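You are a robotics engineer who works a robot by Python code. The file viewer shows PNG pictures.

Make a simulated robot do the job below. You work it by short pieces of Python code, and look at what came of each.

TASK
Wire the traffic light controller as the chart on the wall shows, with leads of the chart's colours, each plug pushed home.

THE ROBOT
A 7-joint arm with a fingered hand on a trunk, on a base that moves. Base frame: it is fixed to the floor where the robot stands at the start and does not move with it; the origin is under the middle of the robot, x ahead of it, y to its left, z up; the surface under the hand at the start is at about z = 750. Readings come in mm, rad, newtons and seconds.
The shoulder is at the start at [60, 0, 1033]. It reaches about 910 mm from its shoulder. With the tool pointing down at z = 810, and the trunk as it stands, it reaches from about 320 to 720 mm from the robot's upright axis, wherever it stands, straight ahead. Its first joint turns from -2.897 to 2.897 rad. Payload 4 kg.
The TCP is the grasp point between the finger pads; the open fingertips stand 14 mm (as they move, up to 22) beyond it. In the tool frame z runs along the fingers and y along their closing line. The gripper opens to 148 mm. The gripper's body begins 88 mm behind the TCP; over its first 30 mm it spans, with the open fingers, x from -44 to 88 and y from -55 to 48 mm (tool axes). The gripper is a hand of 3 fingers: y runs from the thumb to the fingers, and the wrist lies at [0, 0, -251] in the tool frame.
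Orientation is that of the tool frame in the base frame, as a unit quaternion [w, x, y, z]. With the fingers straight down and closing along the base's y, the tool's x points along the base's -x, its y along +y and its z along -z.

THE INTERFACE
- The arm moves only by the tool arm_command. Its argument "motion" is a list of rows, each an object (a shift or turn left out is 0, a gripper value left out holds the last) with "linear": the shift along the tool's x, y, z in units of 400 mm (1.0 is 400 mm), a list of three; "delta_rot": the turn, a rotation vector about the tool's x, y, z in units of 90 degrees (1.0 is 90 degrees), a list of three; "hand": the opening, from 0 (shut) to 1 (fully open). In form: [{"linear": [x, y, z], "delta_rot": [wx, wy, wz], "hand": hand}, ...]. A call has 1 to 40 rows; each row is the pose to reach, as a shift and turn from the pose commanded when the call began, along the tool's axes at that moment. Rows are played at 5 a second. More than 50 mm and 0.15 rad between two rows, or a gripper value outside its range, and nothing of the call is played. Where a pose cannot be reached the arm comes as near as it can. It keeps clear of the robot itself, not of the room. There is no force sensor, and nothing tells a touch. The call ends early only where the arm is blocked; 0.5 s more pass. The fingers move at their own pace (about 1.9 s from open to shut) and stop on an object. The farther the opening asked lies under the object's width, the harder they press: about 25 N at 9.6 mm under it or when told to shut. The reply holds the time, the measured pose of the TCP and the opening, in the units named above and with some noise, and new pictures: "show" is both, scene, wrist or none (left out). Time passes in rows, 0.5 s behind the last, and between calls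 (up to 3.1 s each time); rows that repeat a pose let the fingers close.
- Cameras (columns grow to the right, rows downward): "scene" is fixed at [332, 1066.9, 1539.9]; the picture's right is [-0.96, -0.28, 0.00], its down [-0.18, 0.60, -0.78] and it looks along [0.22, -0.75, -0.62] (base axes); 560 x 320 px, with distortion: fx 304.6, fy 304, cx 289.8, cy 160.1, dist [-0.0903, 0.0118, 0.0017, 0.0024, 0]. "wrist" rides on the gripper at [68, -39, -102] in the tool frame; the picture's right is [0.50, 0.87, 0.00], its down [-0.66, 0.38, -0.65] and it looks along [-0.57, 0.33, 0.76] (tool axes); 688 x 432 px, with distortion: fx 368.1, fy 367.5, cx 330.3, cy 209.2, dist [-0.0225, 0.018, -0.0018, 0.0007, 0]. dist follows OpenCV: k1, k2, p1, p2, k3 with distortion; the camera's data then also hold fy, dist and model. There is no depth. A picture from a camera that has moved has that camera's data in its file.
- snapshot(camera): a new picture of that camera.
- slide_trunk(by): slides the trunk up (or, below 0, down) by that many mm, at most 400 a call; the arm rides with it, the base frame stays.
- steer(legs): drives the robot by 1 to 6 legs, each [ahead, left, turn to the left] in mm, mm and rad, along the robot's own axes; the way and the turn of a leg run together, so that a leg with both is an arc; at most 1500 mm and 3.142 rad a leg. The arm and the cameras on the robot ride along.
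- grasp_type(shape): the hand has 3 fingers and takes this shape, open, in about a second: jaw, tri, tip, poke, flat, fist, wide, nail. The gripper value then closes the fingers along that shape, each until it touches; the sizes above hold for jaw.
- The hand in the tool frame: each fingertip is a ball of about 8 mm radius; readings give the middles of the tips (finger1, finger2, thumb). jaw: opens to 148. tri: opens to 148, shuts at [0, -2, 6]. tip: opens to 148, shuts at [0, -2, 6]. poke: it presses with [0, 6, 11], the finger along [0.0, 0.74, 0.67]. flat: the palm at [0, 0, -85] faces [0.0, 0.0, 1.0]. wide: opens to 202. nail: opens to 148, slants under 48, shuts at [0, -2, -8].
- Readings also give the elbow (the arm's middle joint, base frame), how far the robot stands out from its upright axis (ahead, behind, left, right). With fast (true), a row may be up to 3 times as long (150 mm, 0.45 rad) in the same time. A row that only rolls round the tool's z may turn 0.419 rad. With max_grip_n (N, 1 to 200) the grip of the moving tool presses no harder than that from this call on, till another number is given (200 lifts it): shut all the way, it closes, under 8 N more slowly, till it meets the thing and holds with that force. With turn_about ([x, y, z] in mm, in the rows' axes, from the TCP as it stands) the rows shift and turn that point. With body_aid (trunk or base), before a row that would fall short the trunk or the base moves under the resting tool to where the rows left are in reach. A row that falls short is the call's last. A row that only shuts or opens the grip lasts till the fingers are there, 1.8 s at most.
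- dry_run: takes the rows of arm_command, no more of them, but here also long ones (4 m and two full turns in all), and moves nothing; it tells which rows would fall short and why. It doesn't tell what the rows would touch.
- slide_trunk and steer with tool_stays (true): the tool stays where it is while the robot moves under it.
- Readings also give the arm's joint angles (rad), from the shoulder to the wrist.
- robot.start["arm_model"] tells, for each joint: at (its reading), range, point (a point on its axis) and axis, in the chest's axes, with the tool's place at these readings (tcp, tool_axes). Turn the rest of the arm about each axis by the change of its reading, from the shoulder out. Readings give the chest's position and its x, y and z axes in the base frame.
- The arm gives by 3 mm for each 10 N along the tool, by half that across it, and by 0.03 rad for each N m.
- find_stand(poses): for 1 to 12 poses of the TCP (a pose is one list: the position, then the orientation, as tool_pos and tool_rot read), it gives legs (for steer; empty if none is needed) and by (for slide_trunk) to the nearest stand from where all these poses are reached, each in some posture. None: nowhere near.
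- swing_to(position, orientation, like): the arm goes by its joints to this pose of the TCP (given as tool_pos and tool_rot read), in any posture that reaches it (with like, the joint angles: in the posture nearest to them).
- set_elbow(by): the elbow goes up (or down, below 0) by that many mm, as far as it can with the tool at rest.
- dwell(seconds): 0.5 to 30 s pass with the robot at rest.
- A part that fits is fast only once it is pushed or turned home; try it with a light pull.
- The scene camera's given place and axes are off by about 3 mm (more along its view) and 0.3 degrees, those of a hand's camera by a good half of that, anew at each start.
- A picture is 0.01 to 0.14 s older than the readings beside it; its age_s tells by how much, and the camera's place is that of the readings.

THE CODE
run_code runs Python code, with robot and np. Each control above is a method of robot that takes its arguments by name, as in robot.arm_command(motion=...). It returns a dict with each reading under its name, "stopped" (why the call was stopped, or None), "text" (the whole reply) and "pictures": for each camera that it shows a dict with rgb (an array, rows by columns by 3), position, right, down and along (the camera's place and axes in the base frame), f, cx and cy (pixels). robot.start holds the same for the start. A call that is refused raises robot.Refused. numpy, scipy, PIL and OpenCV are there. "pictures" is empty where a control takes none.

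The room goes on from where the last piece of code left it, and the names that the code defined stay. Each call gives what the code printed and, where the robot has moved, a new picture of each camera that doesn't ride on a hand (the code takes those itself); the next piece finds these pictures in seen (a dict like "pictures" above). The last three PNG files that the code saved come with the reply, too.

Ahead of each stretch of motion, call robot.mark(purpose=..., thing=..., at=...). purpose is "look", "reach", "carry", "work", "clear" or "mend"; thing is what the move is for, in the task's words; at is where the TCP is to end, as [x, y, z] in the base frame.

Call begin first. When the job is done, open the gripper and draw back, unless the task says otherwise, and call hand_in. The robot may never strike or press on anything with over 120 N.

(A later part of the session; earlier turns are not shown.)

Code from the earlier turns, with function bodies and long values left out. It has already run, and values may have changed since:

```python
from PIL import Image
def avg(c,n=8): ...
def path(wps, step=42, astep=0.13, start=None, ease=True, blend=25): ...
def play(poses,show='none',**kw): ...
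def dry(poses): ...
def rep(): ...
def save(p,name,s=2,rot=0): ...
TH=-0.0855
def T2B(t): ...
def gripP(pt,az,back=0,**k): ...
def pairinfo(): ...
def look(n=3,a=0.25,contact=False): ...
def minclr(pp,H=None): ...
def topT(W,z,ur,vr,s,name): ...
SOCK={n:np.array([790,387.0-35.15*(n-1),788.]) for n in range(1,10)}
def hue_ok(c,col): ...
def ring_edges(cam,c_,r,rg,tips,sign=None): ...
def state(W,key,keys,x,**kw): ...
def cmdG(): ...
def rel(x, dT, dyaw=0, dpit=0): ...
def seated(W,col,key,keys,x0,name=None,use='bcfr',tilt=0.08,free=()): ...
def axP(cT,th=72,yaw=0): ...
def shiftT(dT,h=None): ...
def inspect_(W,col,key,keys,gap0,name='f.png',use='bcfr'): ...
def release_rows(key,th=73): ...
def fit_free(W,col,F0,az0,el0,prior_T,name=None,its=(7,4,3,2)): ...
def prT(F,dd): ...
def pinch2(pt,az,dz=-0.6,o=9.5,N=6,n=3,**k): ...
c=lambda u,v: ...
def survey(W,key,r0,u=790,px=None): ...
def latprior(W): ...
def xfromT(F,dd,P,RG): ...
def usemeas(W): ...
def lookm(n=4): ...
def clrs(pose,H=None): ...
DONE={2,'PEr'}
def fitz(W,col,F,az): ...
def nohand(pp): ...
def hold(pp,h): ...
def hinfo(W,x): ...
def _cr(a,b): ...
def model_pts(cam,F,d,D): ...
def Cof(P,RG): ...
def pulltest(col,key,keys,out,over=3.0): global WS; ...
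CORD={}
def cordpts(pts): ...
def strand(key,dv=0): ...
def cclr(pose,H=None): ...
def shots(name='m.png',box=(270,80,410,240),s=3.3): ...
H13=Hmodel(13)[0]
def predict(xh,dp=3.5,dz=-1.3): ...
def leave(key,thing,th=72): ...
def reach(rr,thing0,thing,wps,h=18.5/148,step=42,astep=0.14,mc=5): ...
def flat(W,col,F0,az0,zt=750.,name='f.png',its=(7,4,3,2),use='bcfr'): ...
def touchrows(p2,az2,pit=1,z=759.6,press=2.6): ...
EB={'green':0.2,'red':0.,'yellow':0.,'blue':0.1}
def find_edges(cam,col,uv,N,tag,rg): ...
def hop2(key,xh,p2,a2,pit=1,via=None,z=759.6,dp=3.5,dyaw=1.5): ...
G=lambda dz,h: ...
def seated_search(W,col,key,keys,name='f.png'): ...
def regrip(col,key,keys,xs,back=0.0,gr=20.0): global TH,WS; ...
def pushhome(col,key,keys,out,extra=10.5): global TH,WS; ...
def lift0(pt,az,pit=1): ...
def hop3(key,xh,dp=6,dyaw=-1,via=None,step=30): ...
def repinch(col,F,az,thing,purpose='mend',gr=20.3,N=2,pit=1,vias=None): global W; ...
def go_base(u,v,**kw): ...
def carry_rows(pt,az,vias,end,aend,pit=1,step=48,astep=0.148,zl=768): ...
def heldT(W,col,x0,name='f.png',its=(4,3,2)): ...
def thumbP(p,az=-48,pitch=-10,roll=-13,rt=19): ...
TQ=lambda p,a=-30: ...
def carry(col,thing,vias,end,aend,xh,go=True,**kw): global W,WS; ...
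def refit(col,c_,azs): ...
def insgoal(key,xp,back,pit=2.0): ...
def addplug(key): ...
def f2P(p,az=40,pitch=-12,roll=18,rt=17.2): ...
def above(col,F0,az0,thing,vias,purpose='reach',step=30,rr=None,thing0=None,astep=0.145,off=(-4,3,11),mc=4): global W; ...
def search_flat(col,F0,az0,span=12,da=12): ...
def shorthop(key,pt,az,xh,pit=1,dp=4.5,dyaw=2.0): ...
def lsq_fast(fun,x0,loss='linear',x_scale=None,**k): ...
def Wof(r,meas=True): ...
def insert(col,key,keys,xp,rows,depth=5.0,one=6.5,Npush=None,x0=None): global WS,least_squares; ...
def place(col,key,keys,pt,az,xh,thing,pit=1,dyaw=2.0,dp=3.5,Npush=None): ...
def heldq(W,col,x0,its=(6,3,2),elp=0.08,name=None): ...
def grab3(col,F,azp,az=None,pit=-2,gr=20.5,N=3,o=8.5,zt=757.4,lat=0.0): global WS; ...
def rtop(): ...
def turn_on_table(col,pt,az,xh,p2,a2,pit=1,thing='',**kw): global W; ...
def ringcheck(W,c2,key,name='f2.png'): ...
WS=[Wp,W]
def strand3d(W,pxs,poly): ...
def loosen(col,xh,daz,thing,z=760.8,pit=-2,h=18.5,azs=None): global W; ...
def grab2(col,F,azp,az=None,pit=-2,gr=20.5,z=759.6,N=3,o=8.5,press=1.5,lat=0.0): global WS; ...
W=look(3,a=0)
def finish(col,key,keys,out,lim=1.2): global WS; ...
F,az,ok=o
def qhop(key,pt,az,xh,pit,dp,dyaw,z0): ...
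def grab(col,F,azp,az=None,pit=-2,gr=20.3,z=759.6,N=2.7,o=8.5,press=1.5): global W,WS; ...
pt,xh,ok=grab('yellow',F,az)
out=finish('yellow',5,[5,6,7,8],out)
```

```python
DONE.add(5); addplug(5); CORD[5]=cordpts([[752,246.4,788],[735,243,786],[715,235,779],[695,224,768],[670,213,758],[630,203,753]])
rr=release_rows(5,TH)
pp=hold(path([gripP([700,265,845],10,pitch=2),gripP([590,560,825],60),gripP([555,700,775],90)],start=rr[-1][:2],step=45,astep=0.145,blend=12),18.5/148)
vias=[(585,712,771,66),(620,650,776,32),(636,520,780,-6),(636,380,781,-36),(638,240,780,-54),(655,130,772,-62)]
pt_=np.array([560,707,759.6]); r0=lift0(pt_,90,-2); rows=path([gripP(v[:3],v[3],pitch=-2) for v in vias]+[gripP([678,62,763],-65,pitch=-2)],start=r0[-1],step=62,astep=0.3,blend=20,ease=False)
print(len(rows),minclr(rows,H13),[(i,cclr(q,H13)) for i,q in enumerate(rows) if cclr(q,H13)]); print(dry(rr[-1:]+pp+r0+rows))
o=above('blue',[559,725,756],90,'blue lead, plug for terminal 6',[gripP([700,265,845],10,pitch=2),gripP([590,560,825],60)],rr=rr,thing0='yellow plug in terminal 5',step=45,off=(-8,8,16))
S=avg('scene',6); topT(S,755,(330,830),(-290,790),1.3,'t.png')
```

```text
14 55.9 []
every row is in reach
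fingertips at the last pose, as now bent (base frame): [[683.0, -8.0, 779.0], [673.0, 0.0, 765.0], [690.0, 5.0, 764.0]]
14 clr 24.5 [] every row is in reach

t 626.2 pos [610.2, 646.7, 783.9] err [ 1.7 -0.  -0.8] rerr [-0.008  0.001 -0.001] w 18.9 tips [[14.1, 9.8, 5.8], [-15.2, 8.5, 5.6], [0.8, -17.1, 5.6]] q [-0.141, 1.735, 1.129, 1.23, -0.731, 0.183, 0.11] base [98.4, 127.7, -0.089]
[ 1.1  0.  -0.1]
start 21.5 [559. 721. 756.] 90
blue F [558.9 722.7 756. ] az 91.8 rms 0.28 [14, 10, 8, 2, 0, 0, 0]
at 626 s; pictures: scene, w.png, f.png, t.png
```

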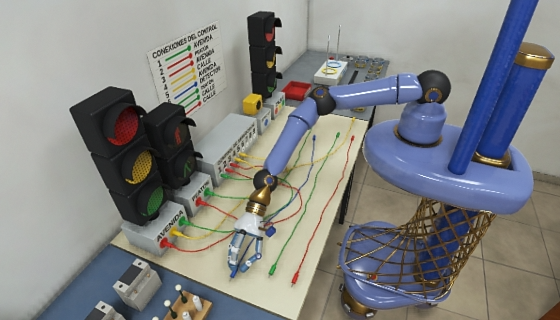

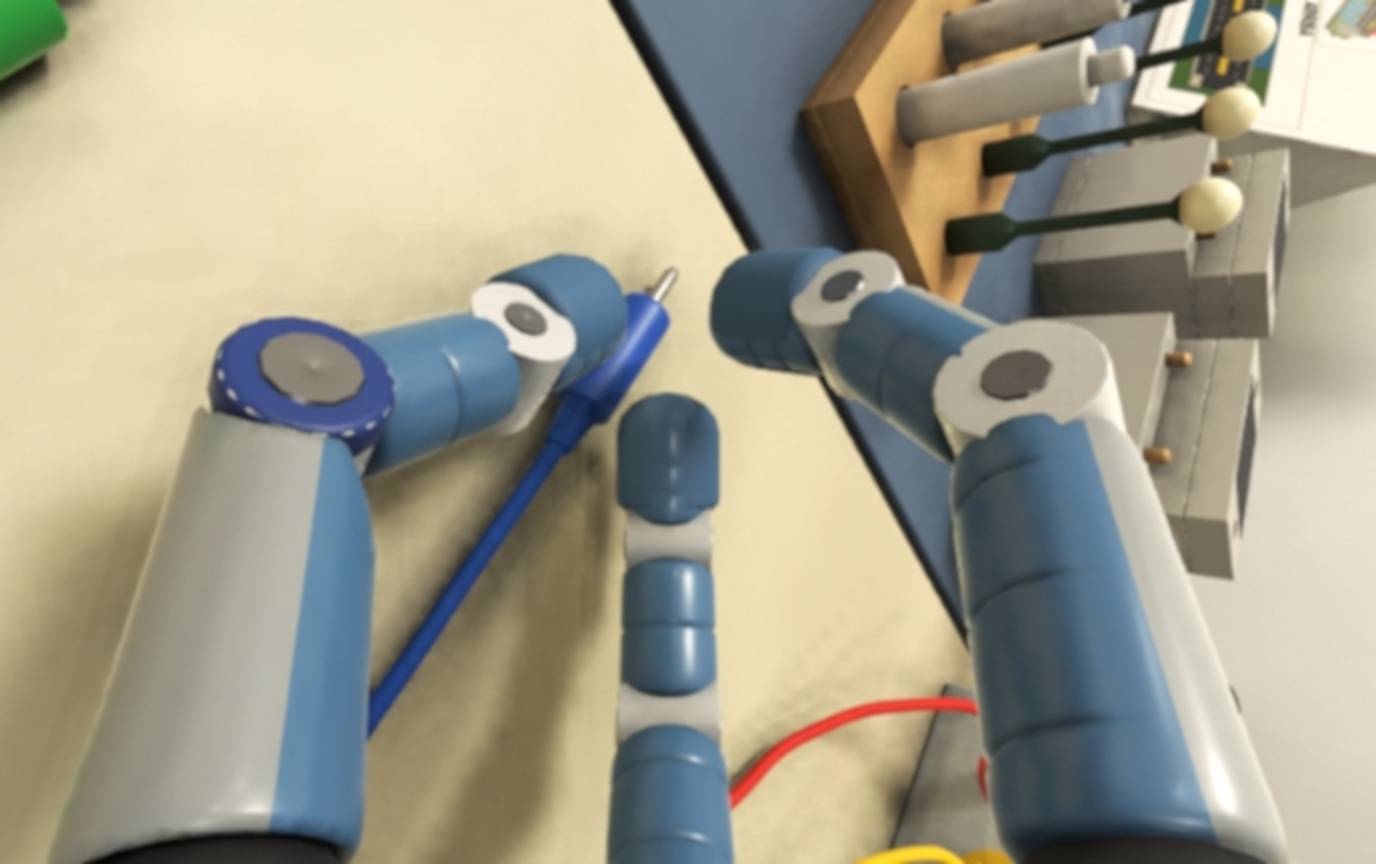

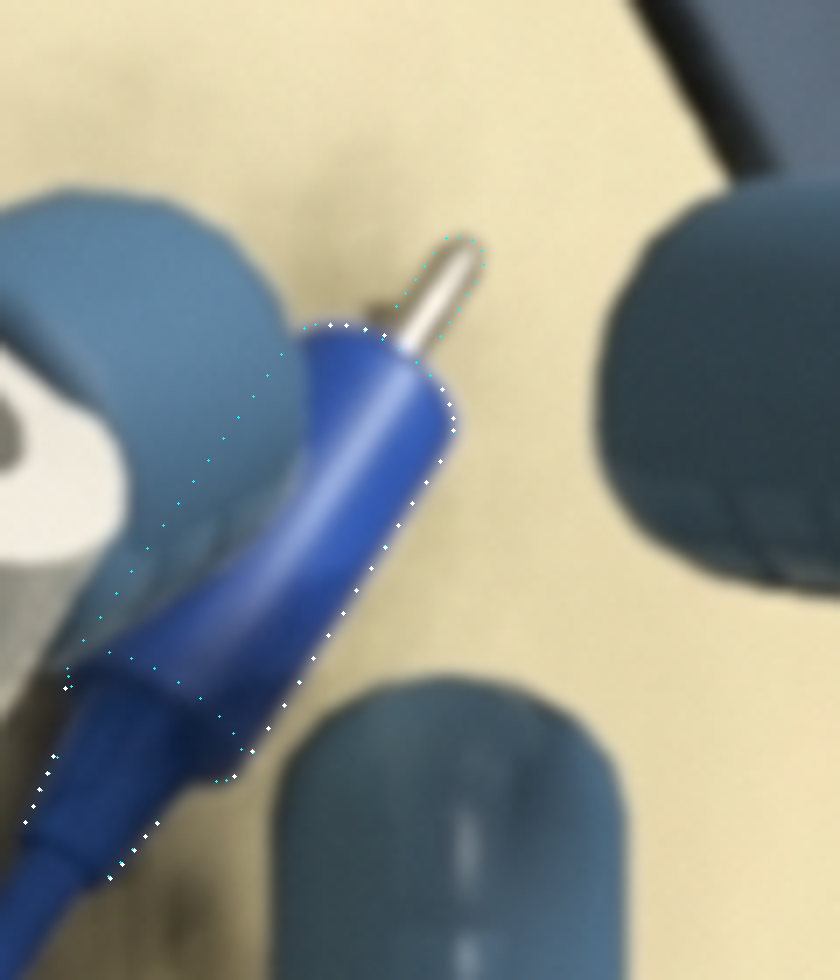

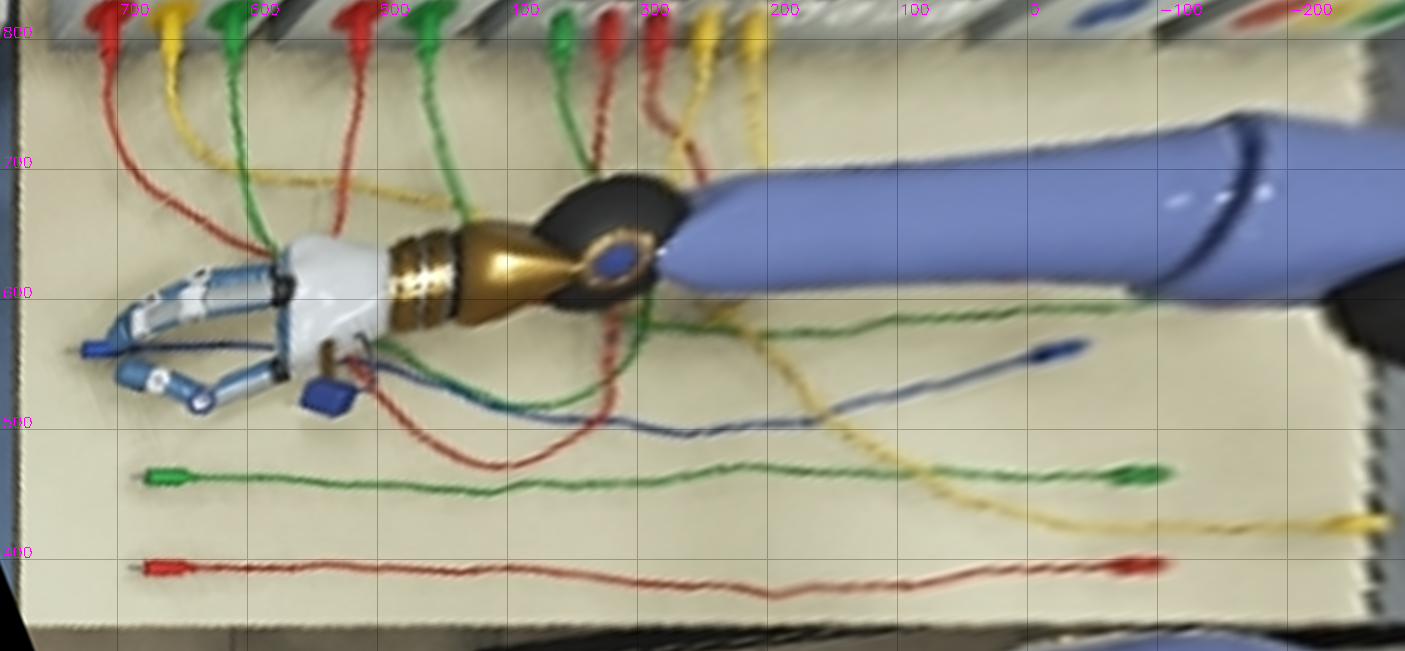

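```python
F,az,ok=o
pt,xh,ok=grab('blue',F,az,gr=20.0,N=2.7); print(ok)
```

```text
down 627.3 w 18.9 sep 29.9 top [13.9, -1.4, 20.0] f2 [-0.8, -15.0, -1.4] th [-1.3, 15.0, -1.1]
shut 628.3 w 10.0 sep 23.0 top [7.0, 0.1, 13.6] f2 [1.4, -12.0, 0.8] th [1.1, 11.0, 0.1] [0.7 0.3 1.3] [ 7.9 13.4 12.8]
F [19.83 -1.25 -2.08] az,el [1.5 2.2] [] sd [0.29 0.25 0.39] [0.7 1.1] rms 0.44 [7, 10, 6, 3, 0, 0, 0] {'b': 0.31, 'c': -0.21, 'f': -0.06, 'r': 0.09}
   axis at pair [ 1.2 -1.7 -2.8] h 3.2
True
at 628 s; pictures: scene, f.png, w.png
```

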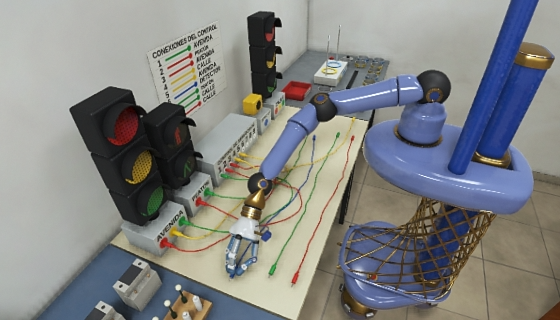

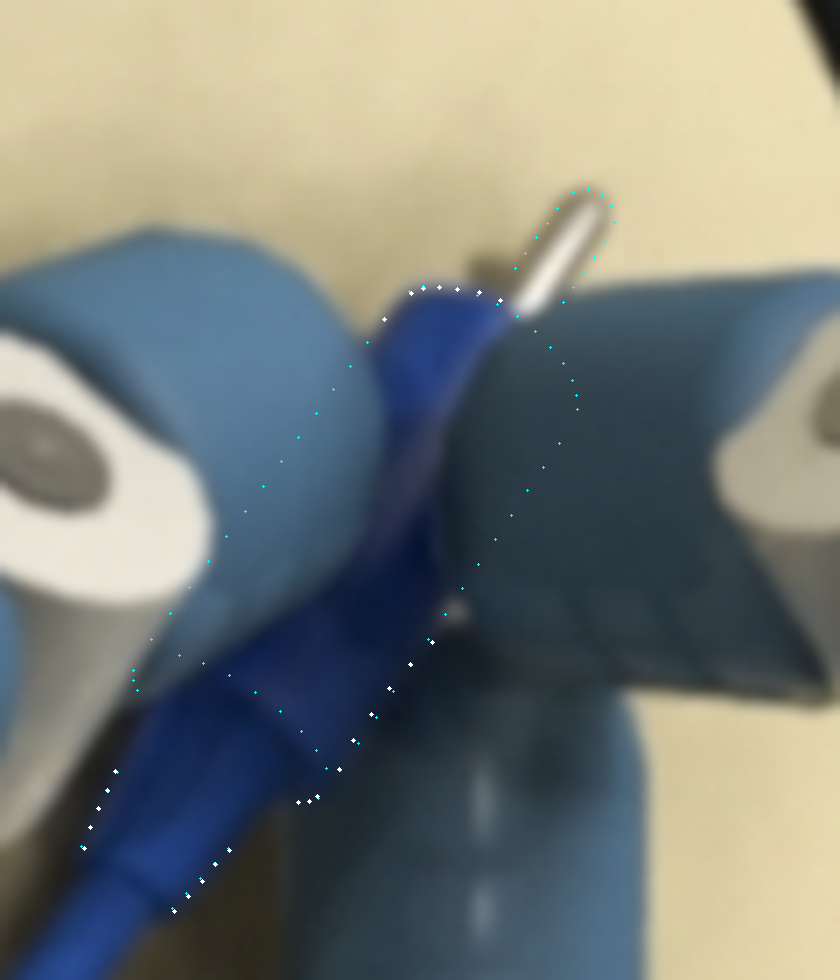

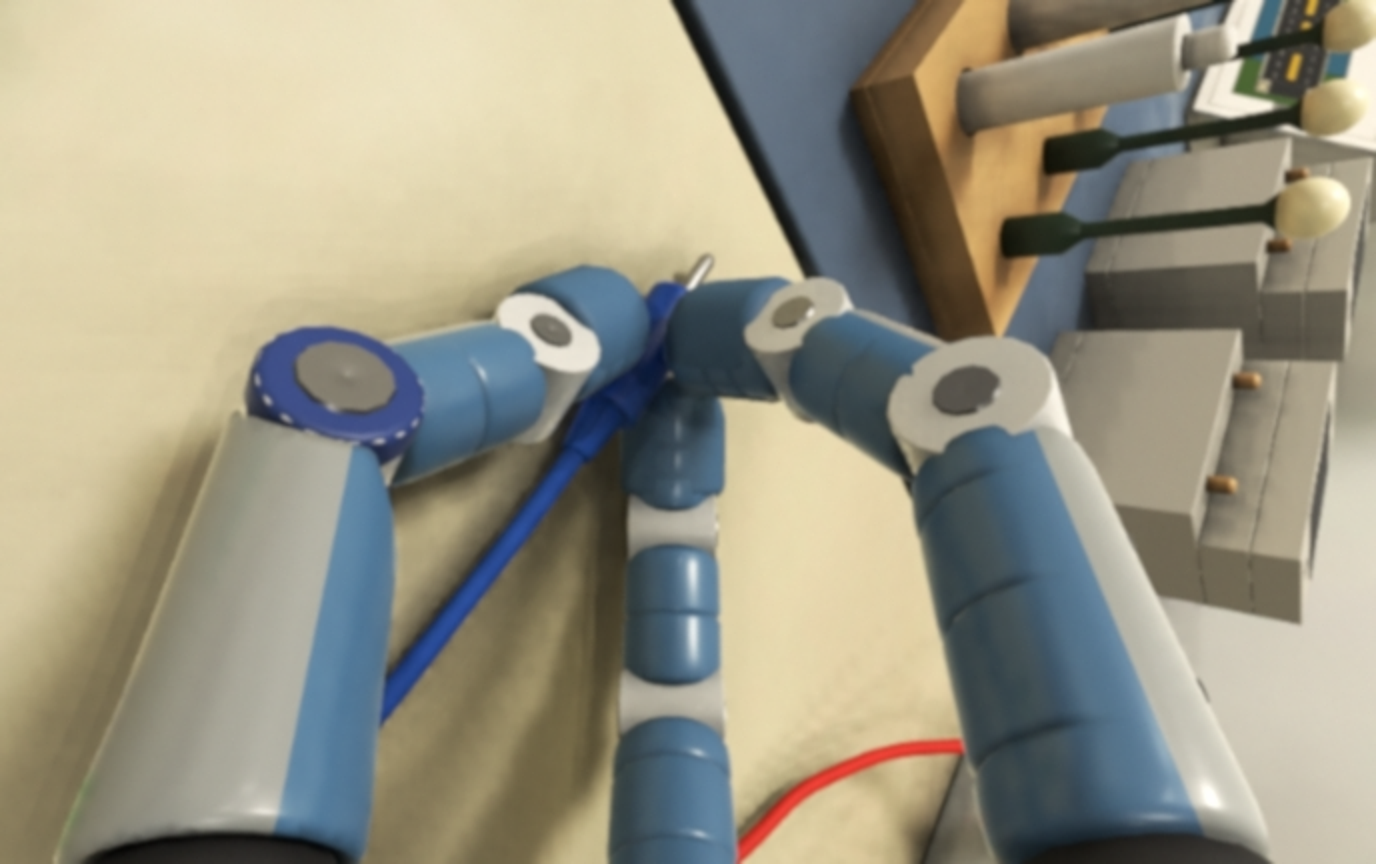

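```python
def carry(col,thing,vias,end,aend,xh,go=True,**kw):
    global W,WS
    rows=carry_rows(pt,az,vias,end,aend,**kw); print(len(rows),minclr(rows,H13),[(i,cclr(q,H13)) for i,q in enumerate(rows) if cclr(q,H13)]); t=dry(rows); print(t[:22])
    if not(go and t.startswith('every') and minclr(rows,H13)>4): print(t); return None
    robot.mark(purpose='carry',thing=thing,at=rows[-1][0].round(0).tolist())
    r=play(rows,show='wrist',fast=True); W=Wof(r); WS=[W]; print(r['time_s'],pairinfo(),W['res'].round(1)); save(W,'w.png',2)
    x0=xh.copy(); x0[2]-=1; xh2,ok=heldq(W,col,x0,its=(8,4,2),name='f.png'); hinfo(W,xh2); print(ok); return xh2
vias=[(583,708,771,68),(620,650,776,32),(636,520,780,-6),(636,380,781,-36),(638,240,781,-54),(655,135,772,-62)]
xh2=carry('blue','blue lead, plug to terminal 6',vias,(676,72),-65,xh,pit=-2,step=64,astep=0.3)
S=avg('scene',6); topT(S,755,(330,830),(-290,790),1.3,'t.png'); rep()
```

```text
16 57.8 []
every row is in reach

632.0 w 9.5 sep 22.4 top [7.0, 0.1, 13.6] f2 [1.3, -11.8, 1.3] th [0.9, 10.6, 1.5] [ 0.6 -1.   0.9]
F [21.15 -0.83 -3.34] az,el [2.1 4.1] [] sd [0.36 0.39 0.53] [1.2 1.9] rms 0.53 [6, 6, 3, 3, 0, 0, 0] {'b': -0.05, 'c': -0.43, 'f': -0.01, 'r': 0.11}
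   axis at pair [ 1.1 -1.6 -4.8] h 6.2
True
t 632.0 pos [680.0, 13.3, 769.4] err [ 0.4 -0.9  0. ] rerr [ 0.002  0.001 -0.002] w 9.5 tips [[6.9, 3.9, 3.7], [-10.6, 7.5, 5.9], [0.5, -11.9, 5.4]] q [-0.237, 1.236, 0.051, 1.607, 1.595, -0.963, 0.677] base [98.3, 127.7, -0.089]
at 632 s; pictures: scene, w.png, f.png, t.png
```

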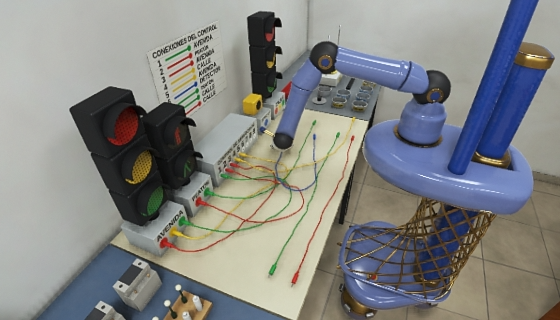

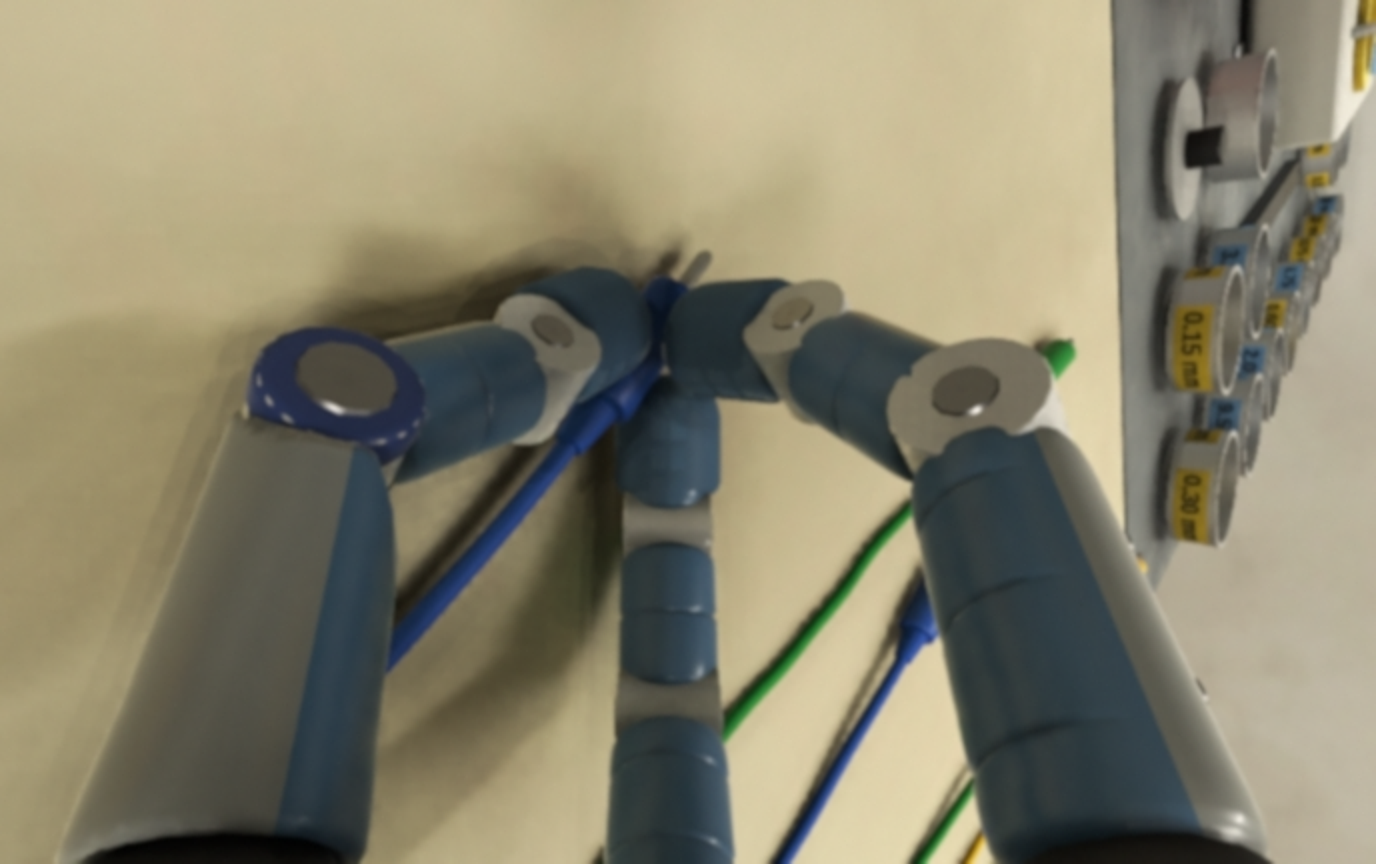

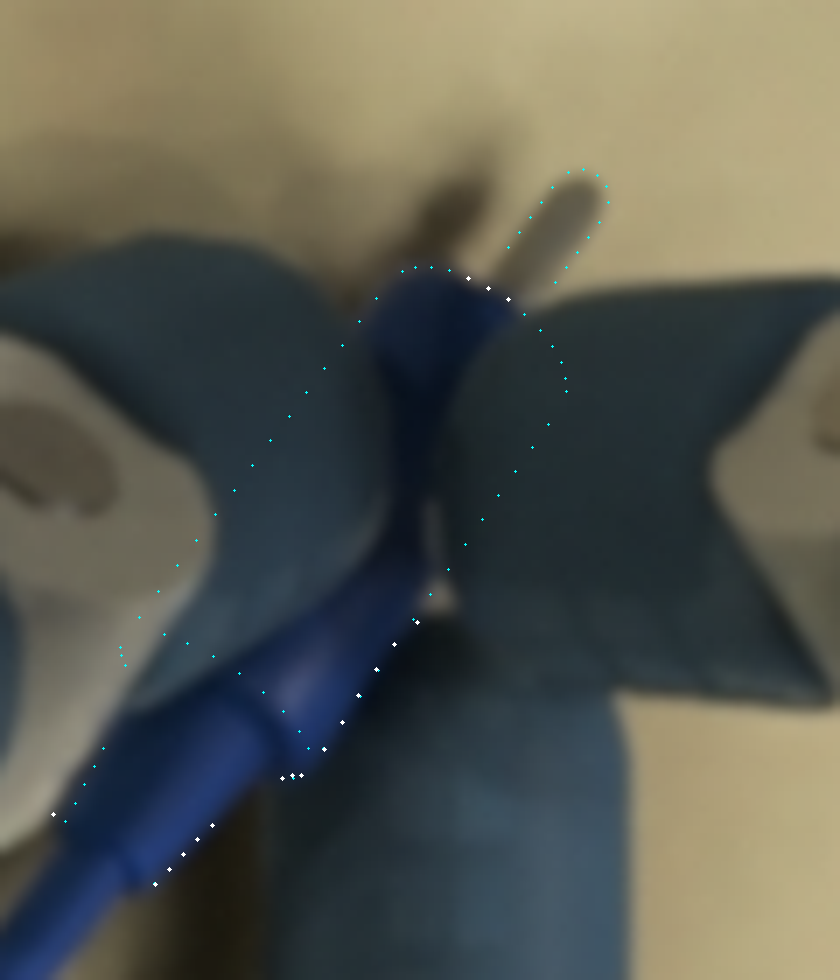

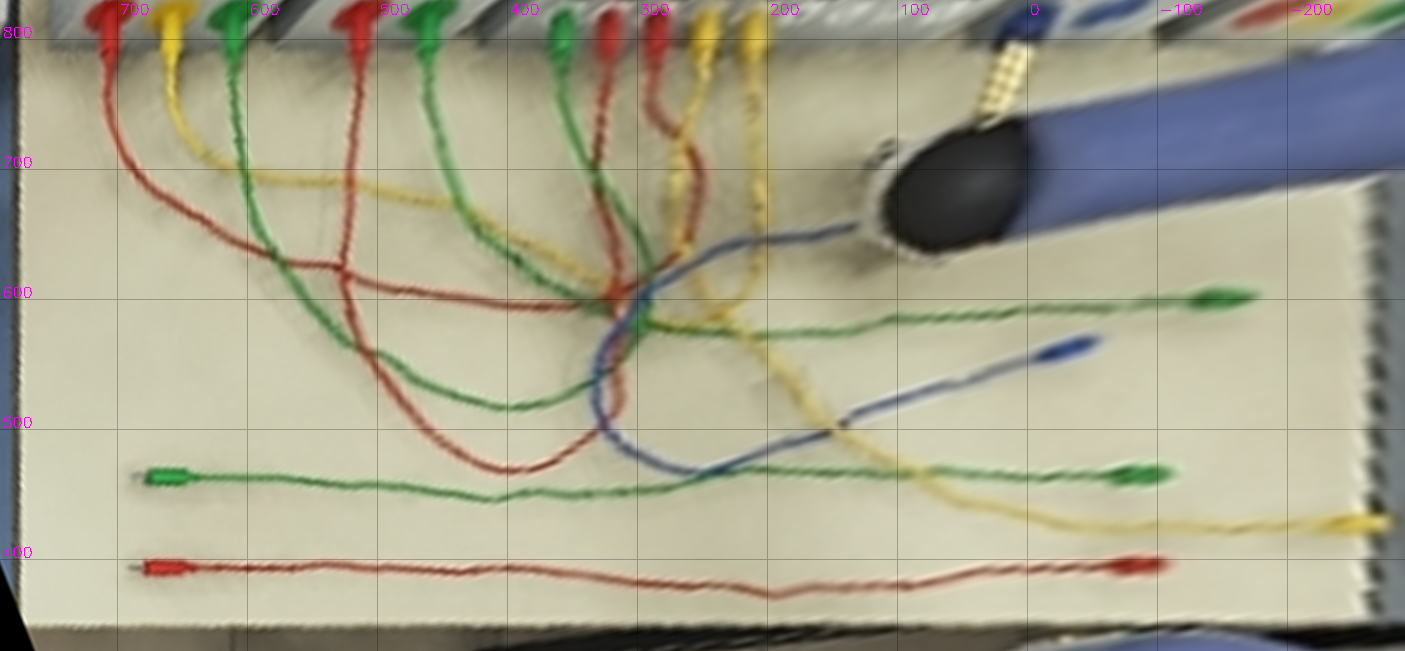

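```python
CORD[5]=cordpts([[752,246.4,788],[735,243,786],[715,235,779],[695,222,768],[670,210,758],[630,207,753]])
F,az,ok=loosen('blue',xh2,0,'blue lead, plug for terminal 6')
```

```text
633.1 w 19.3 sep 30.1 top [10.1, -1.3, 17.1] f2 [0.6, -15.4, -0.9] th [-1.1, 14.7, -0.9] [ 0.4  0.3 -0.7] hand -65.0
start 12.1 [680.4  50.5 756. ] -69.0
blue F [681.9  51.2 756.1] az -67.0 rms 0.62 [9, 8, 4, 3, 0, 0, 0]
at 633 s; pictures: scene, w.png, f.png
```

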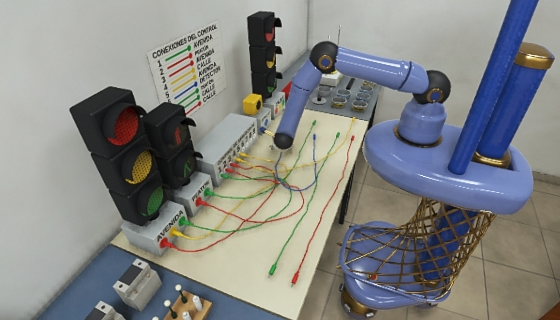

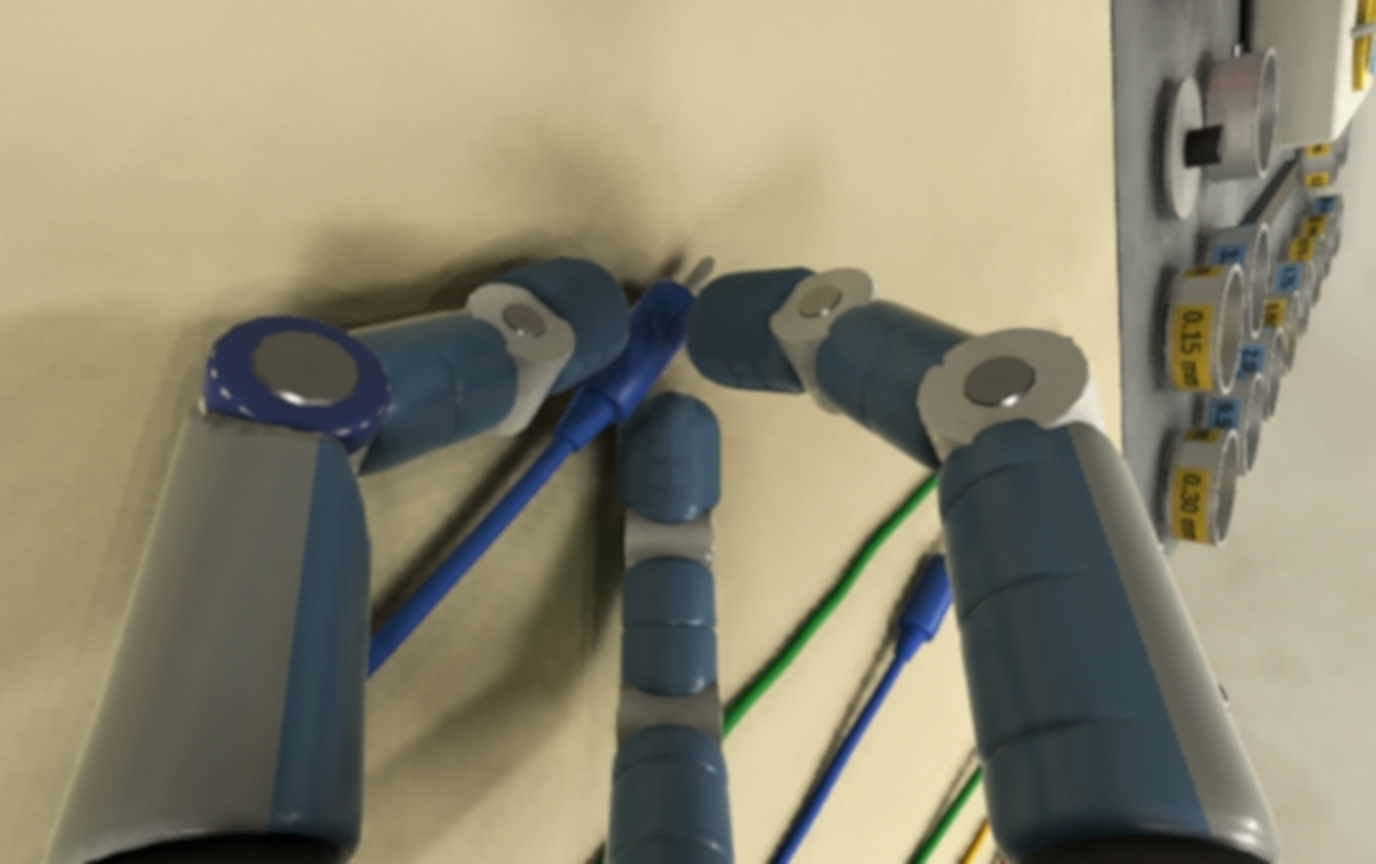

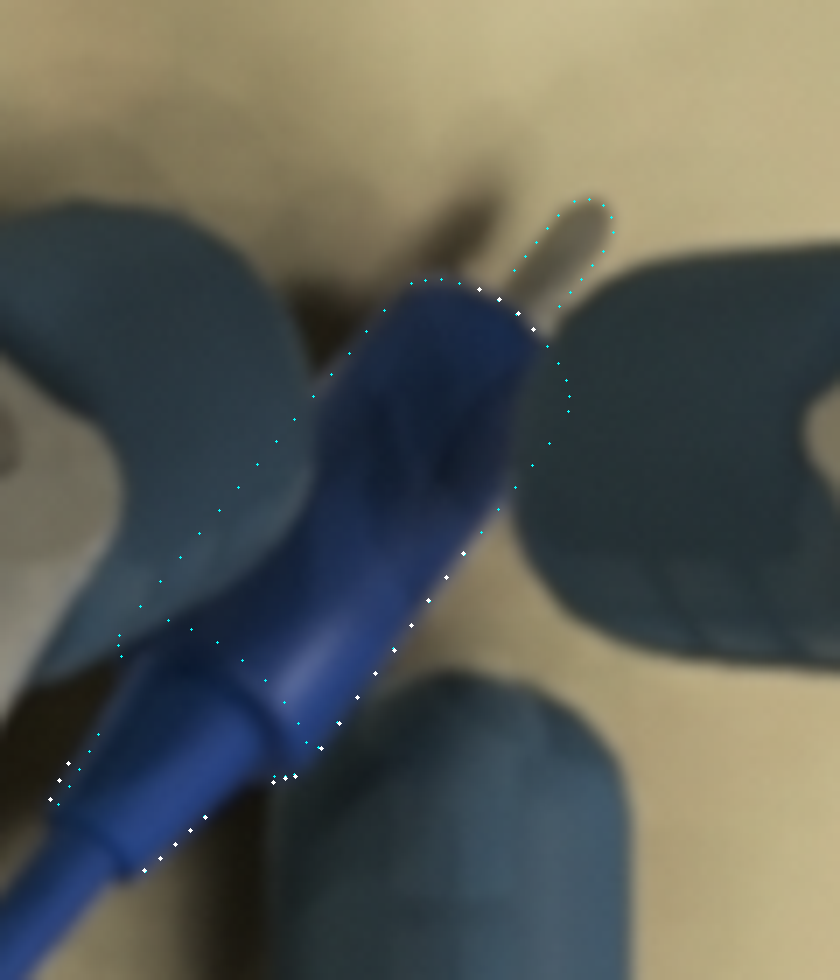

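```python
import inspect
W=look(2); save(W,'w.png',2); S=avg('scene',6); topT(S,755,(330,830),(-290,790),1.3,'t.png'); print(cmdG()[0])
```

```text
[675.00183241  71.01305296 760.39380797]
at 633 s; pictures: w.png, t.png
```

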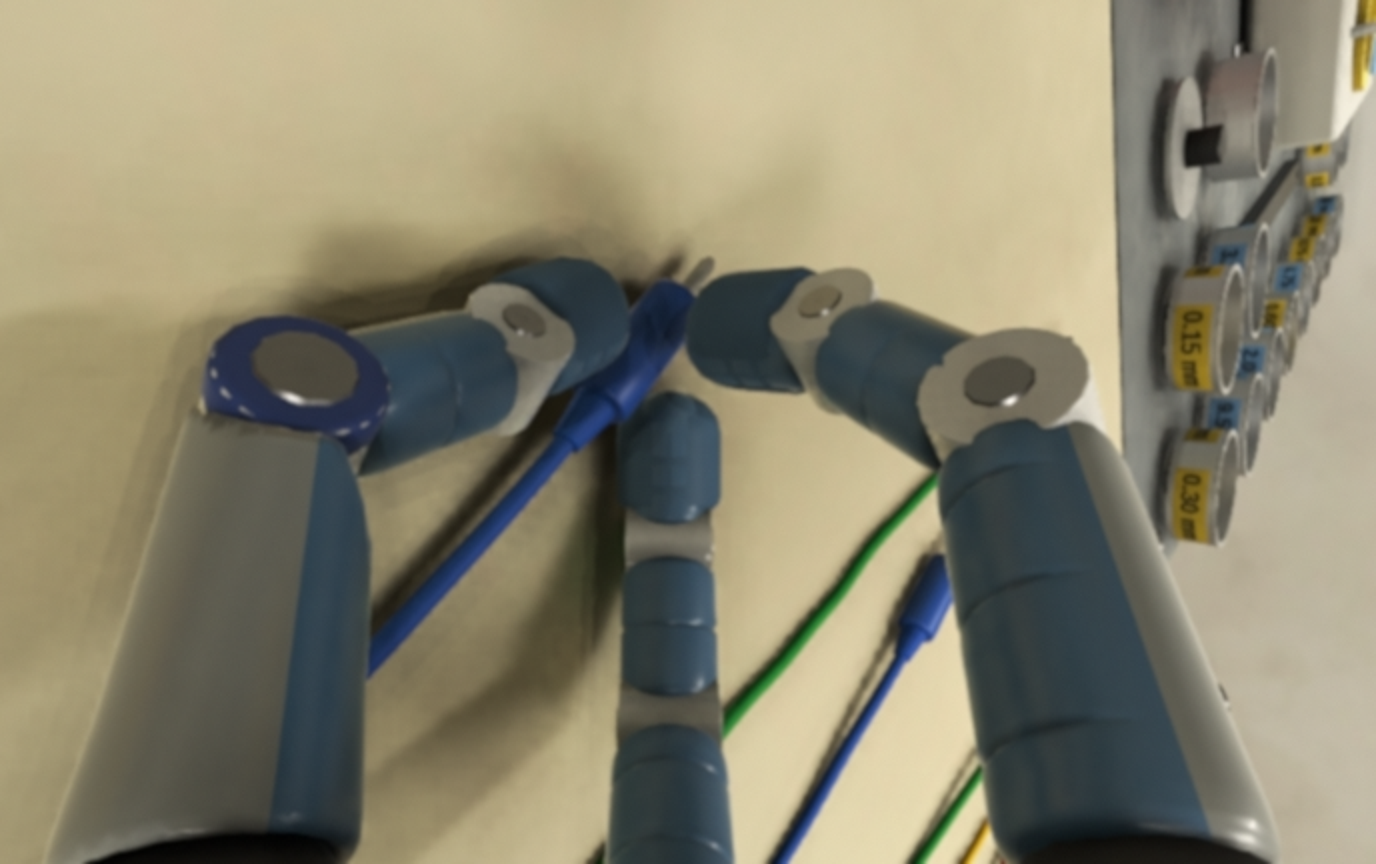

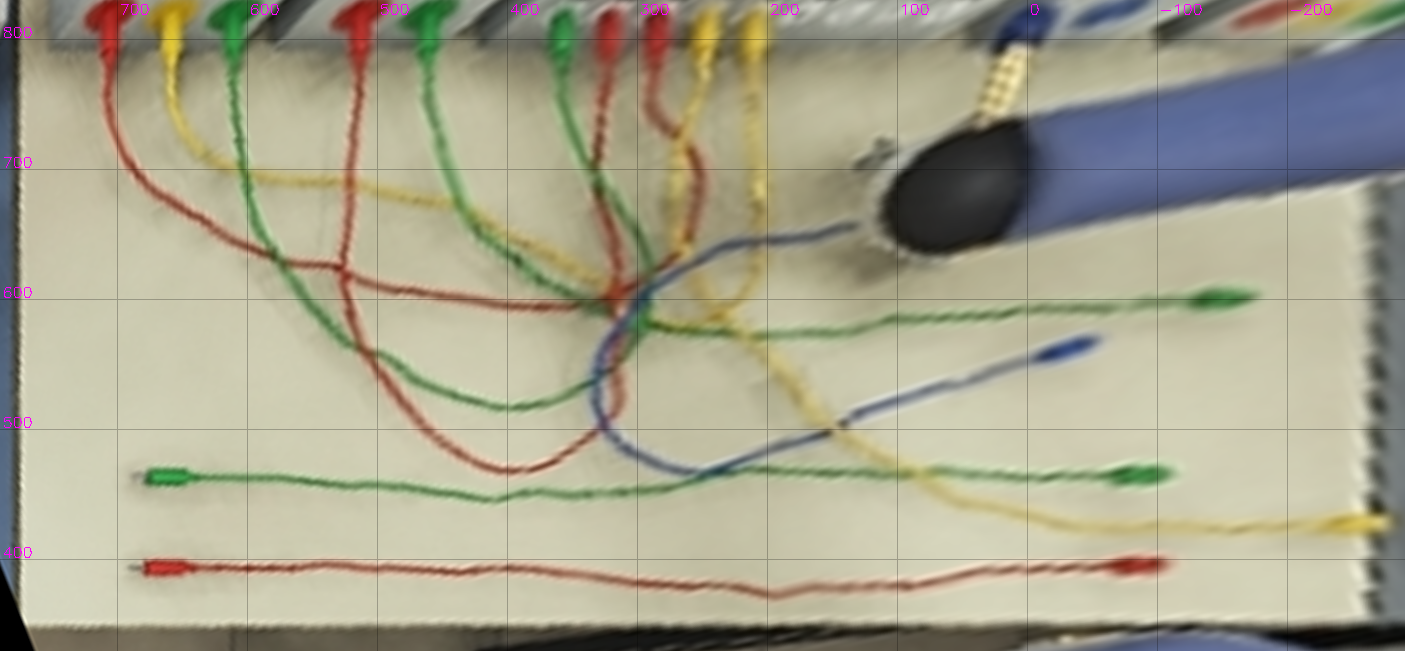

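```python
robot.mark(purpose='reach',thing='blue lead, plug for terminal 6',at=gripP([674,70,759.6],-66,pitch=-2)[0].round(0).tolist())
pt,az,xh=grab2('blue',F,az,az=-66,gr=20.3,N=2.8)
print(pt,az,xh)
PYAW=3
_=qhop(6,pt,az,xh,-2,2.5,0,cmdG()[0][2])
```

```text
shut 634.6 w 10.0 sep 22.5 top [6.6, -0.5, 12.9] f2 [2.2, -11.8, 2.6] th [0.4, 10.5, 0.3] [-0.4  0.5  1.4] [ 7.1 12.5 12.5]
F [20.79 -0.86 -1.86] az,el [1.5 2.6] [] sd [0.42 0.44 0.51] [0.9 1.3] rms 0.44 [5, 8, 1, 3, 0, 0, 0] {'b': -0.07, 'c': -0.44, 'f': -0.05, 'r': 0.14}
   axis at pair [ 1.3 -1.4 -2.7] h 4.2
[674.00212467  69.88096144 759.6       ] -66 [20.78815218 -0.8584933  -1.85587465  0.02599221  0.04544686]
7 clr 11.3 turn 67.5 dist 160 [{}, {}, {}, {}, {}, {5: (5.9, 'th')}, {5: (4.6, 'th')}] every row is in reach
at 635 s; pictures: scene, f.png, w.png
```

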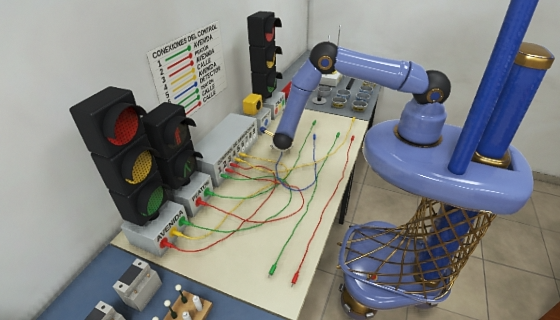

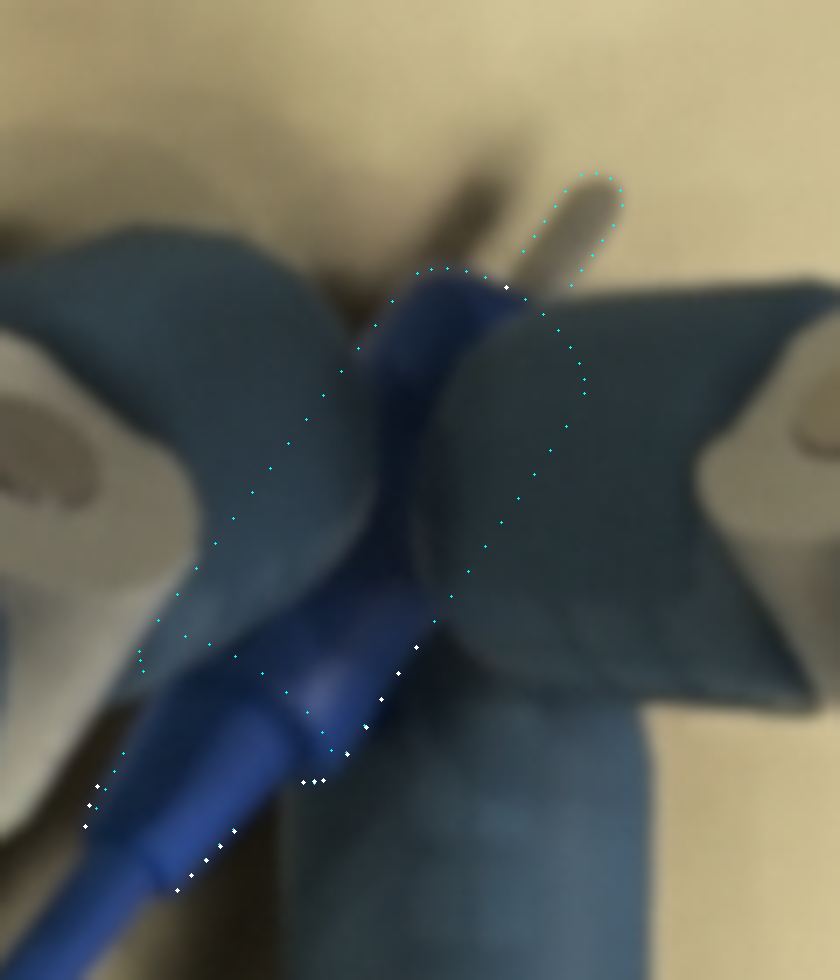

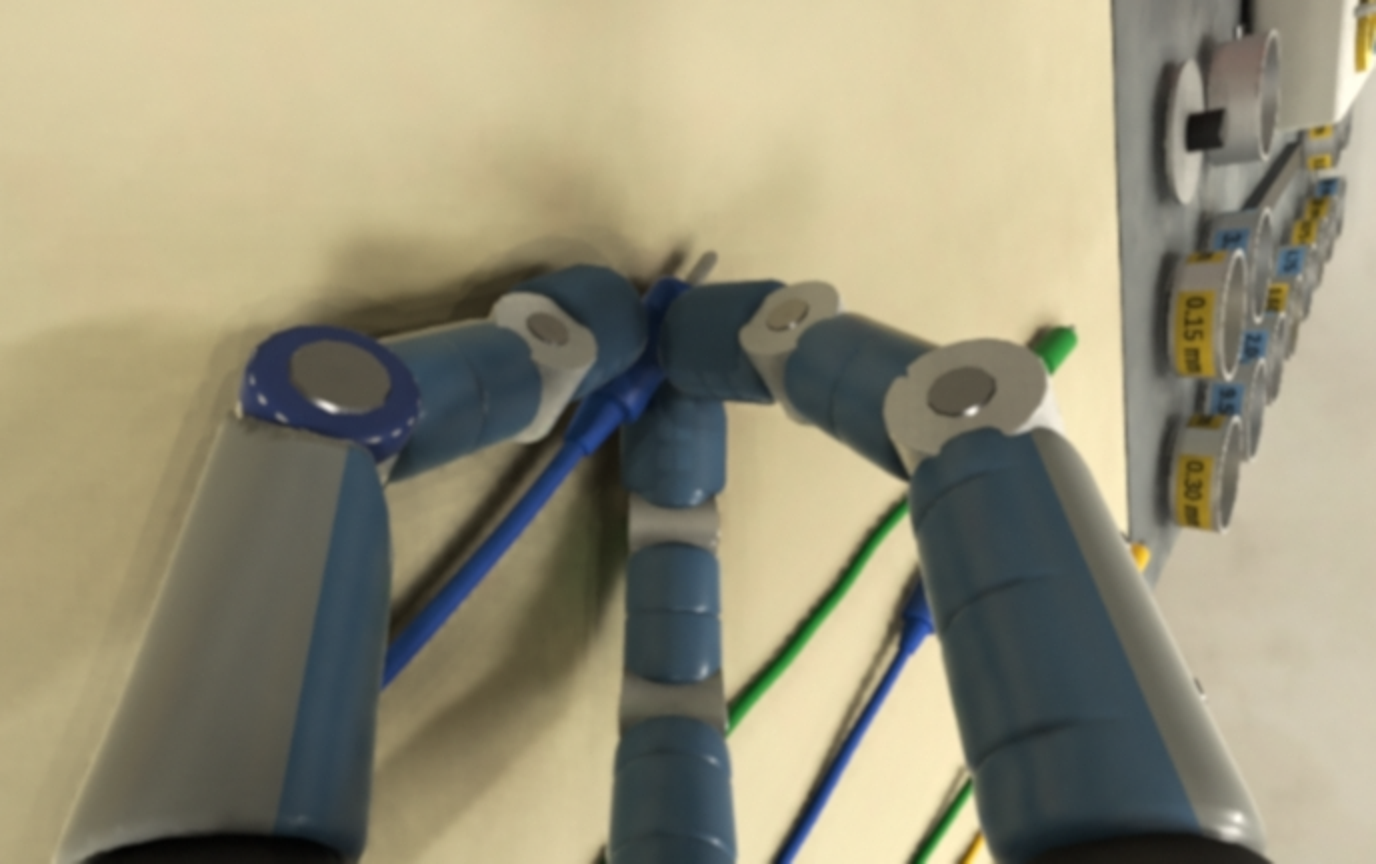

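```python
import dis
im=W['rgb'].astype(float)
box=(270,100,390,240)
c_=im[box[1]:box[3],box[0]:box[2]]
g=(255*(np.clip(c_,0,255)/160).clip(0,1)**0.6).astype(np.uint8)
m=hue_ok(c_,'blue')
m2=(c_[...,2]>1.7*c_[...,0])&(c_[...,2]>1.42*c_[...,1])
o=np.hstack([g,np.dstack([m*255]*3).astype(np.uint8),np.dstack([m2*255]*3).astype(np.uint8)])
Image.fromarray(o).resize((o.shape[1]*4,o.shape[0]*4),Image.BICUBIC).save('m.png')
for p in [(334,146),(329,160),(327,172),(320,192),(305,205),(298,212),(345,175),(310,165),(340,210),(300,190)]: print(p,im[p[1],p[0]].round(0))
```

```text
(334, 146) [26. 40. 66.]
(329, 160) [20. 32. 51.]
(327, 172) [26. 38. 61.]
(320, 192) [ 45.  67. 120.]
(305, 205) [ 34.  58. 113.]
(298, 212) [ 40.  66. 126.]
(345, 175) [42. 52. 55.]
(310, 165) [47. 64. 76.]
(340, 210) [58. 78. 88.]
(300, 190) [20. 32. 52.]
at 635 s; pictures: m.png
```

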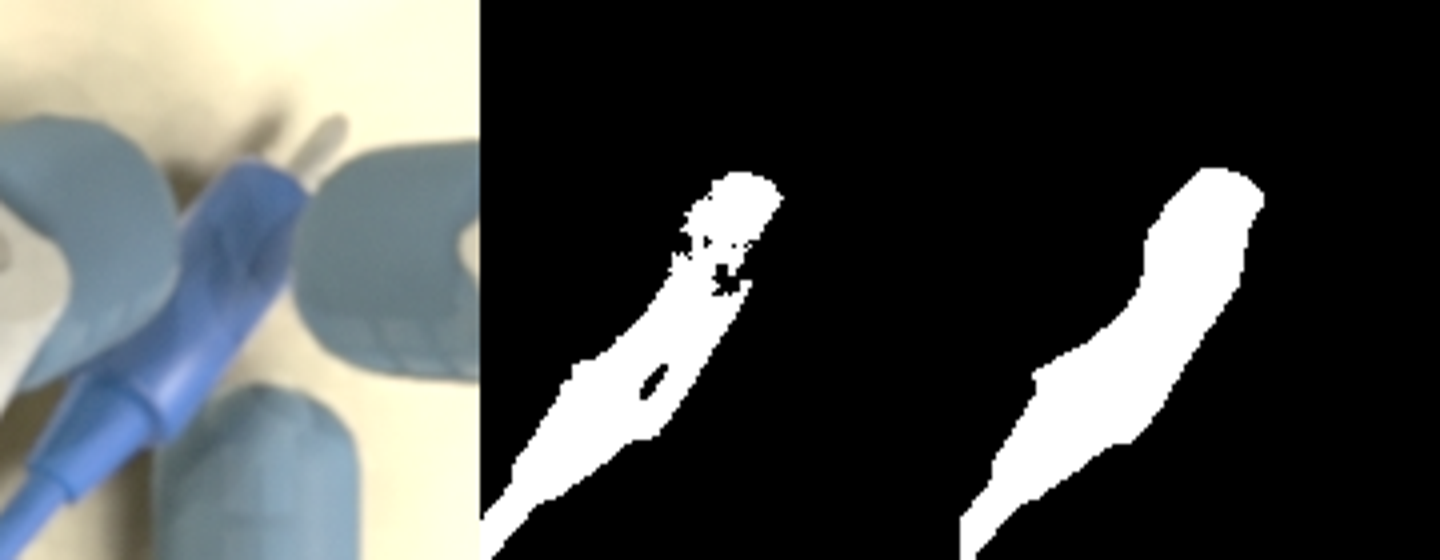

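```python
def hue_ok(c,col):
    R,G,B=c[...,0],c[...,1],c[...,2]
    if col=='blue': return (B>1.65*R)&(B>1.38*G)
    return {'red':(R>1.7*G)&(R>1.7*B),'green':(G>1.35*R)&(G>1.3*B),'yellow':(B<0.45*G)&(R>G*0.95)&(R<1.6*G)}[col]
W=WS[0]; im=W['rgb'].astype(float)
c_=im[box[1]:box[3],box[0]:box[2]]
g=(255*(np.clip(c_,0,255)/160).clip(0,1)**0.6).astype(np.uint8)
m=hue_ok(c_,'blue')
o=np.hstack([g,np.dstack([m*255]*3).astype(np.uint8)])
Image.fromarray(o).resize((o.shape[1]*5,o.shape[0]*5),Image.BICUBIC).save('m.png')
x,ok=heldq(W,'blue',xh,name='f.png',elp=0.025,its=(6,3,2)); hinfo(W,x); print(EB)
```

```text
F [20.73 -1.16 -1.78] az,el [0.6 2.4] [] sd [0.39 0.31 0.47] [0.8 1.2] rms 0.54 [6, 9, 6, 3, 0, 0, 0] {'b': -0.18, 'c': -0.52, 'f': 0.07, 'r': 0.21}
   axis at pair [ 1.3 -1.4 -2.6] h 4.1
{'green': 0.2, 'red': 0.0, 'yellow': 0.0, 'blue': 0.1}
at 635 s; pictures: m.png, f.png
```

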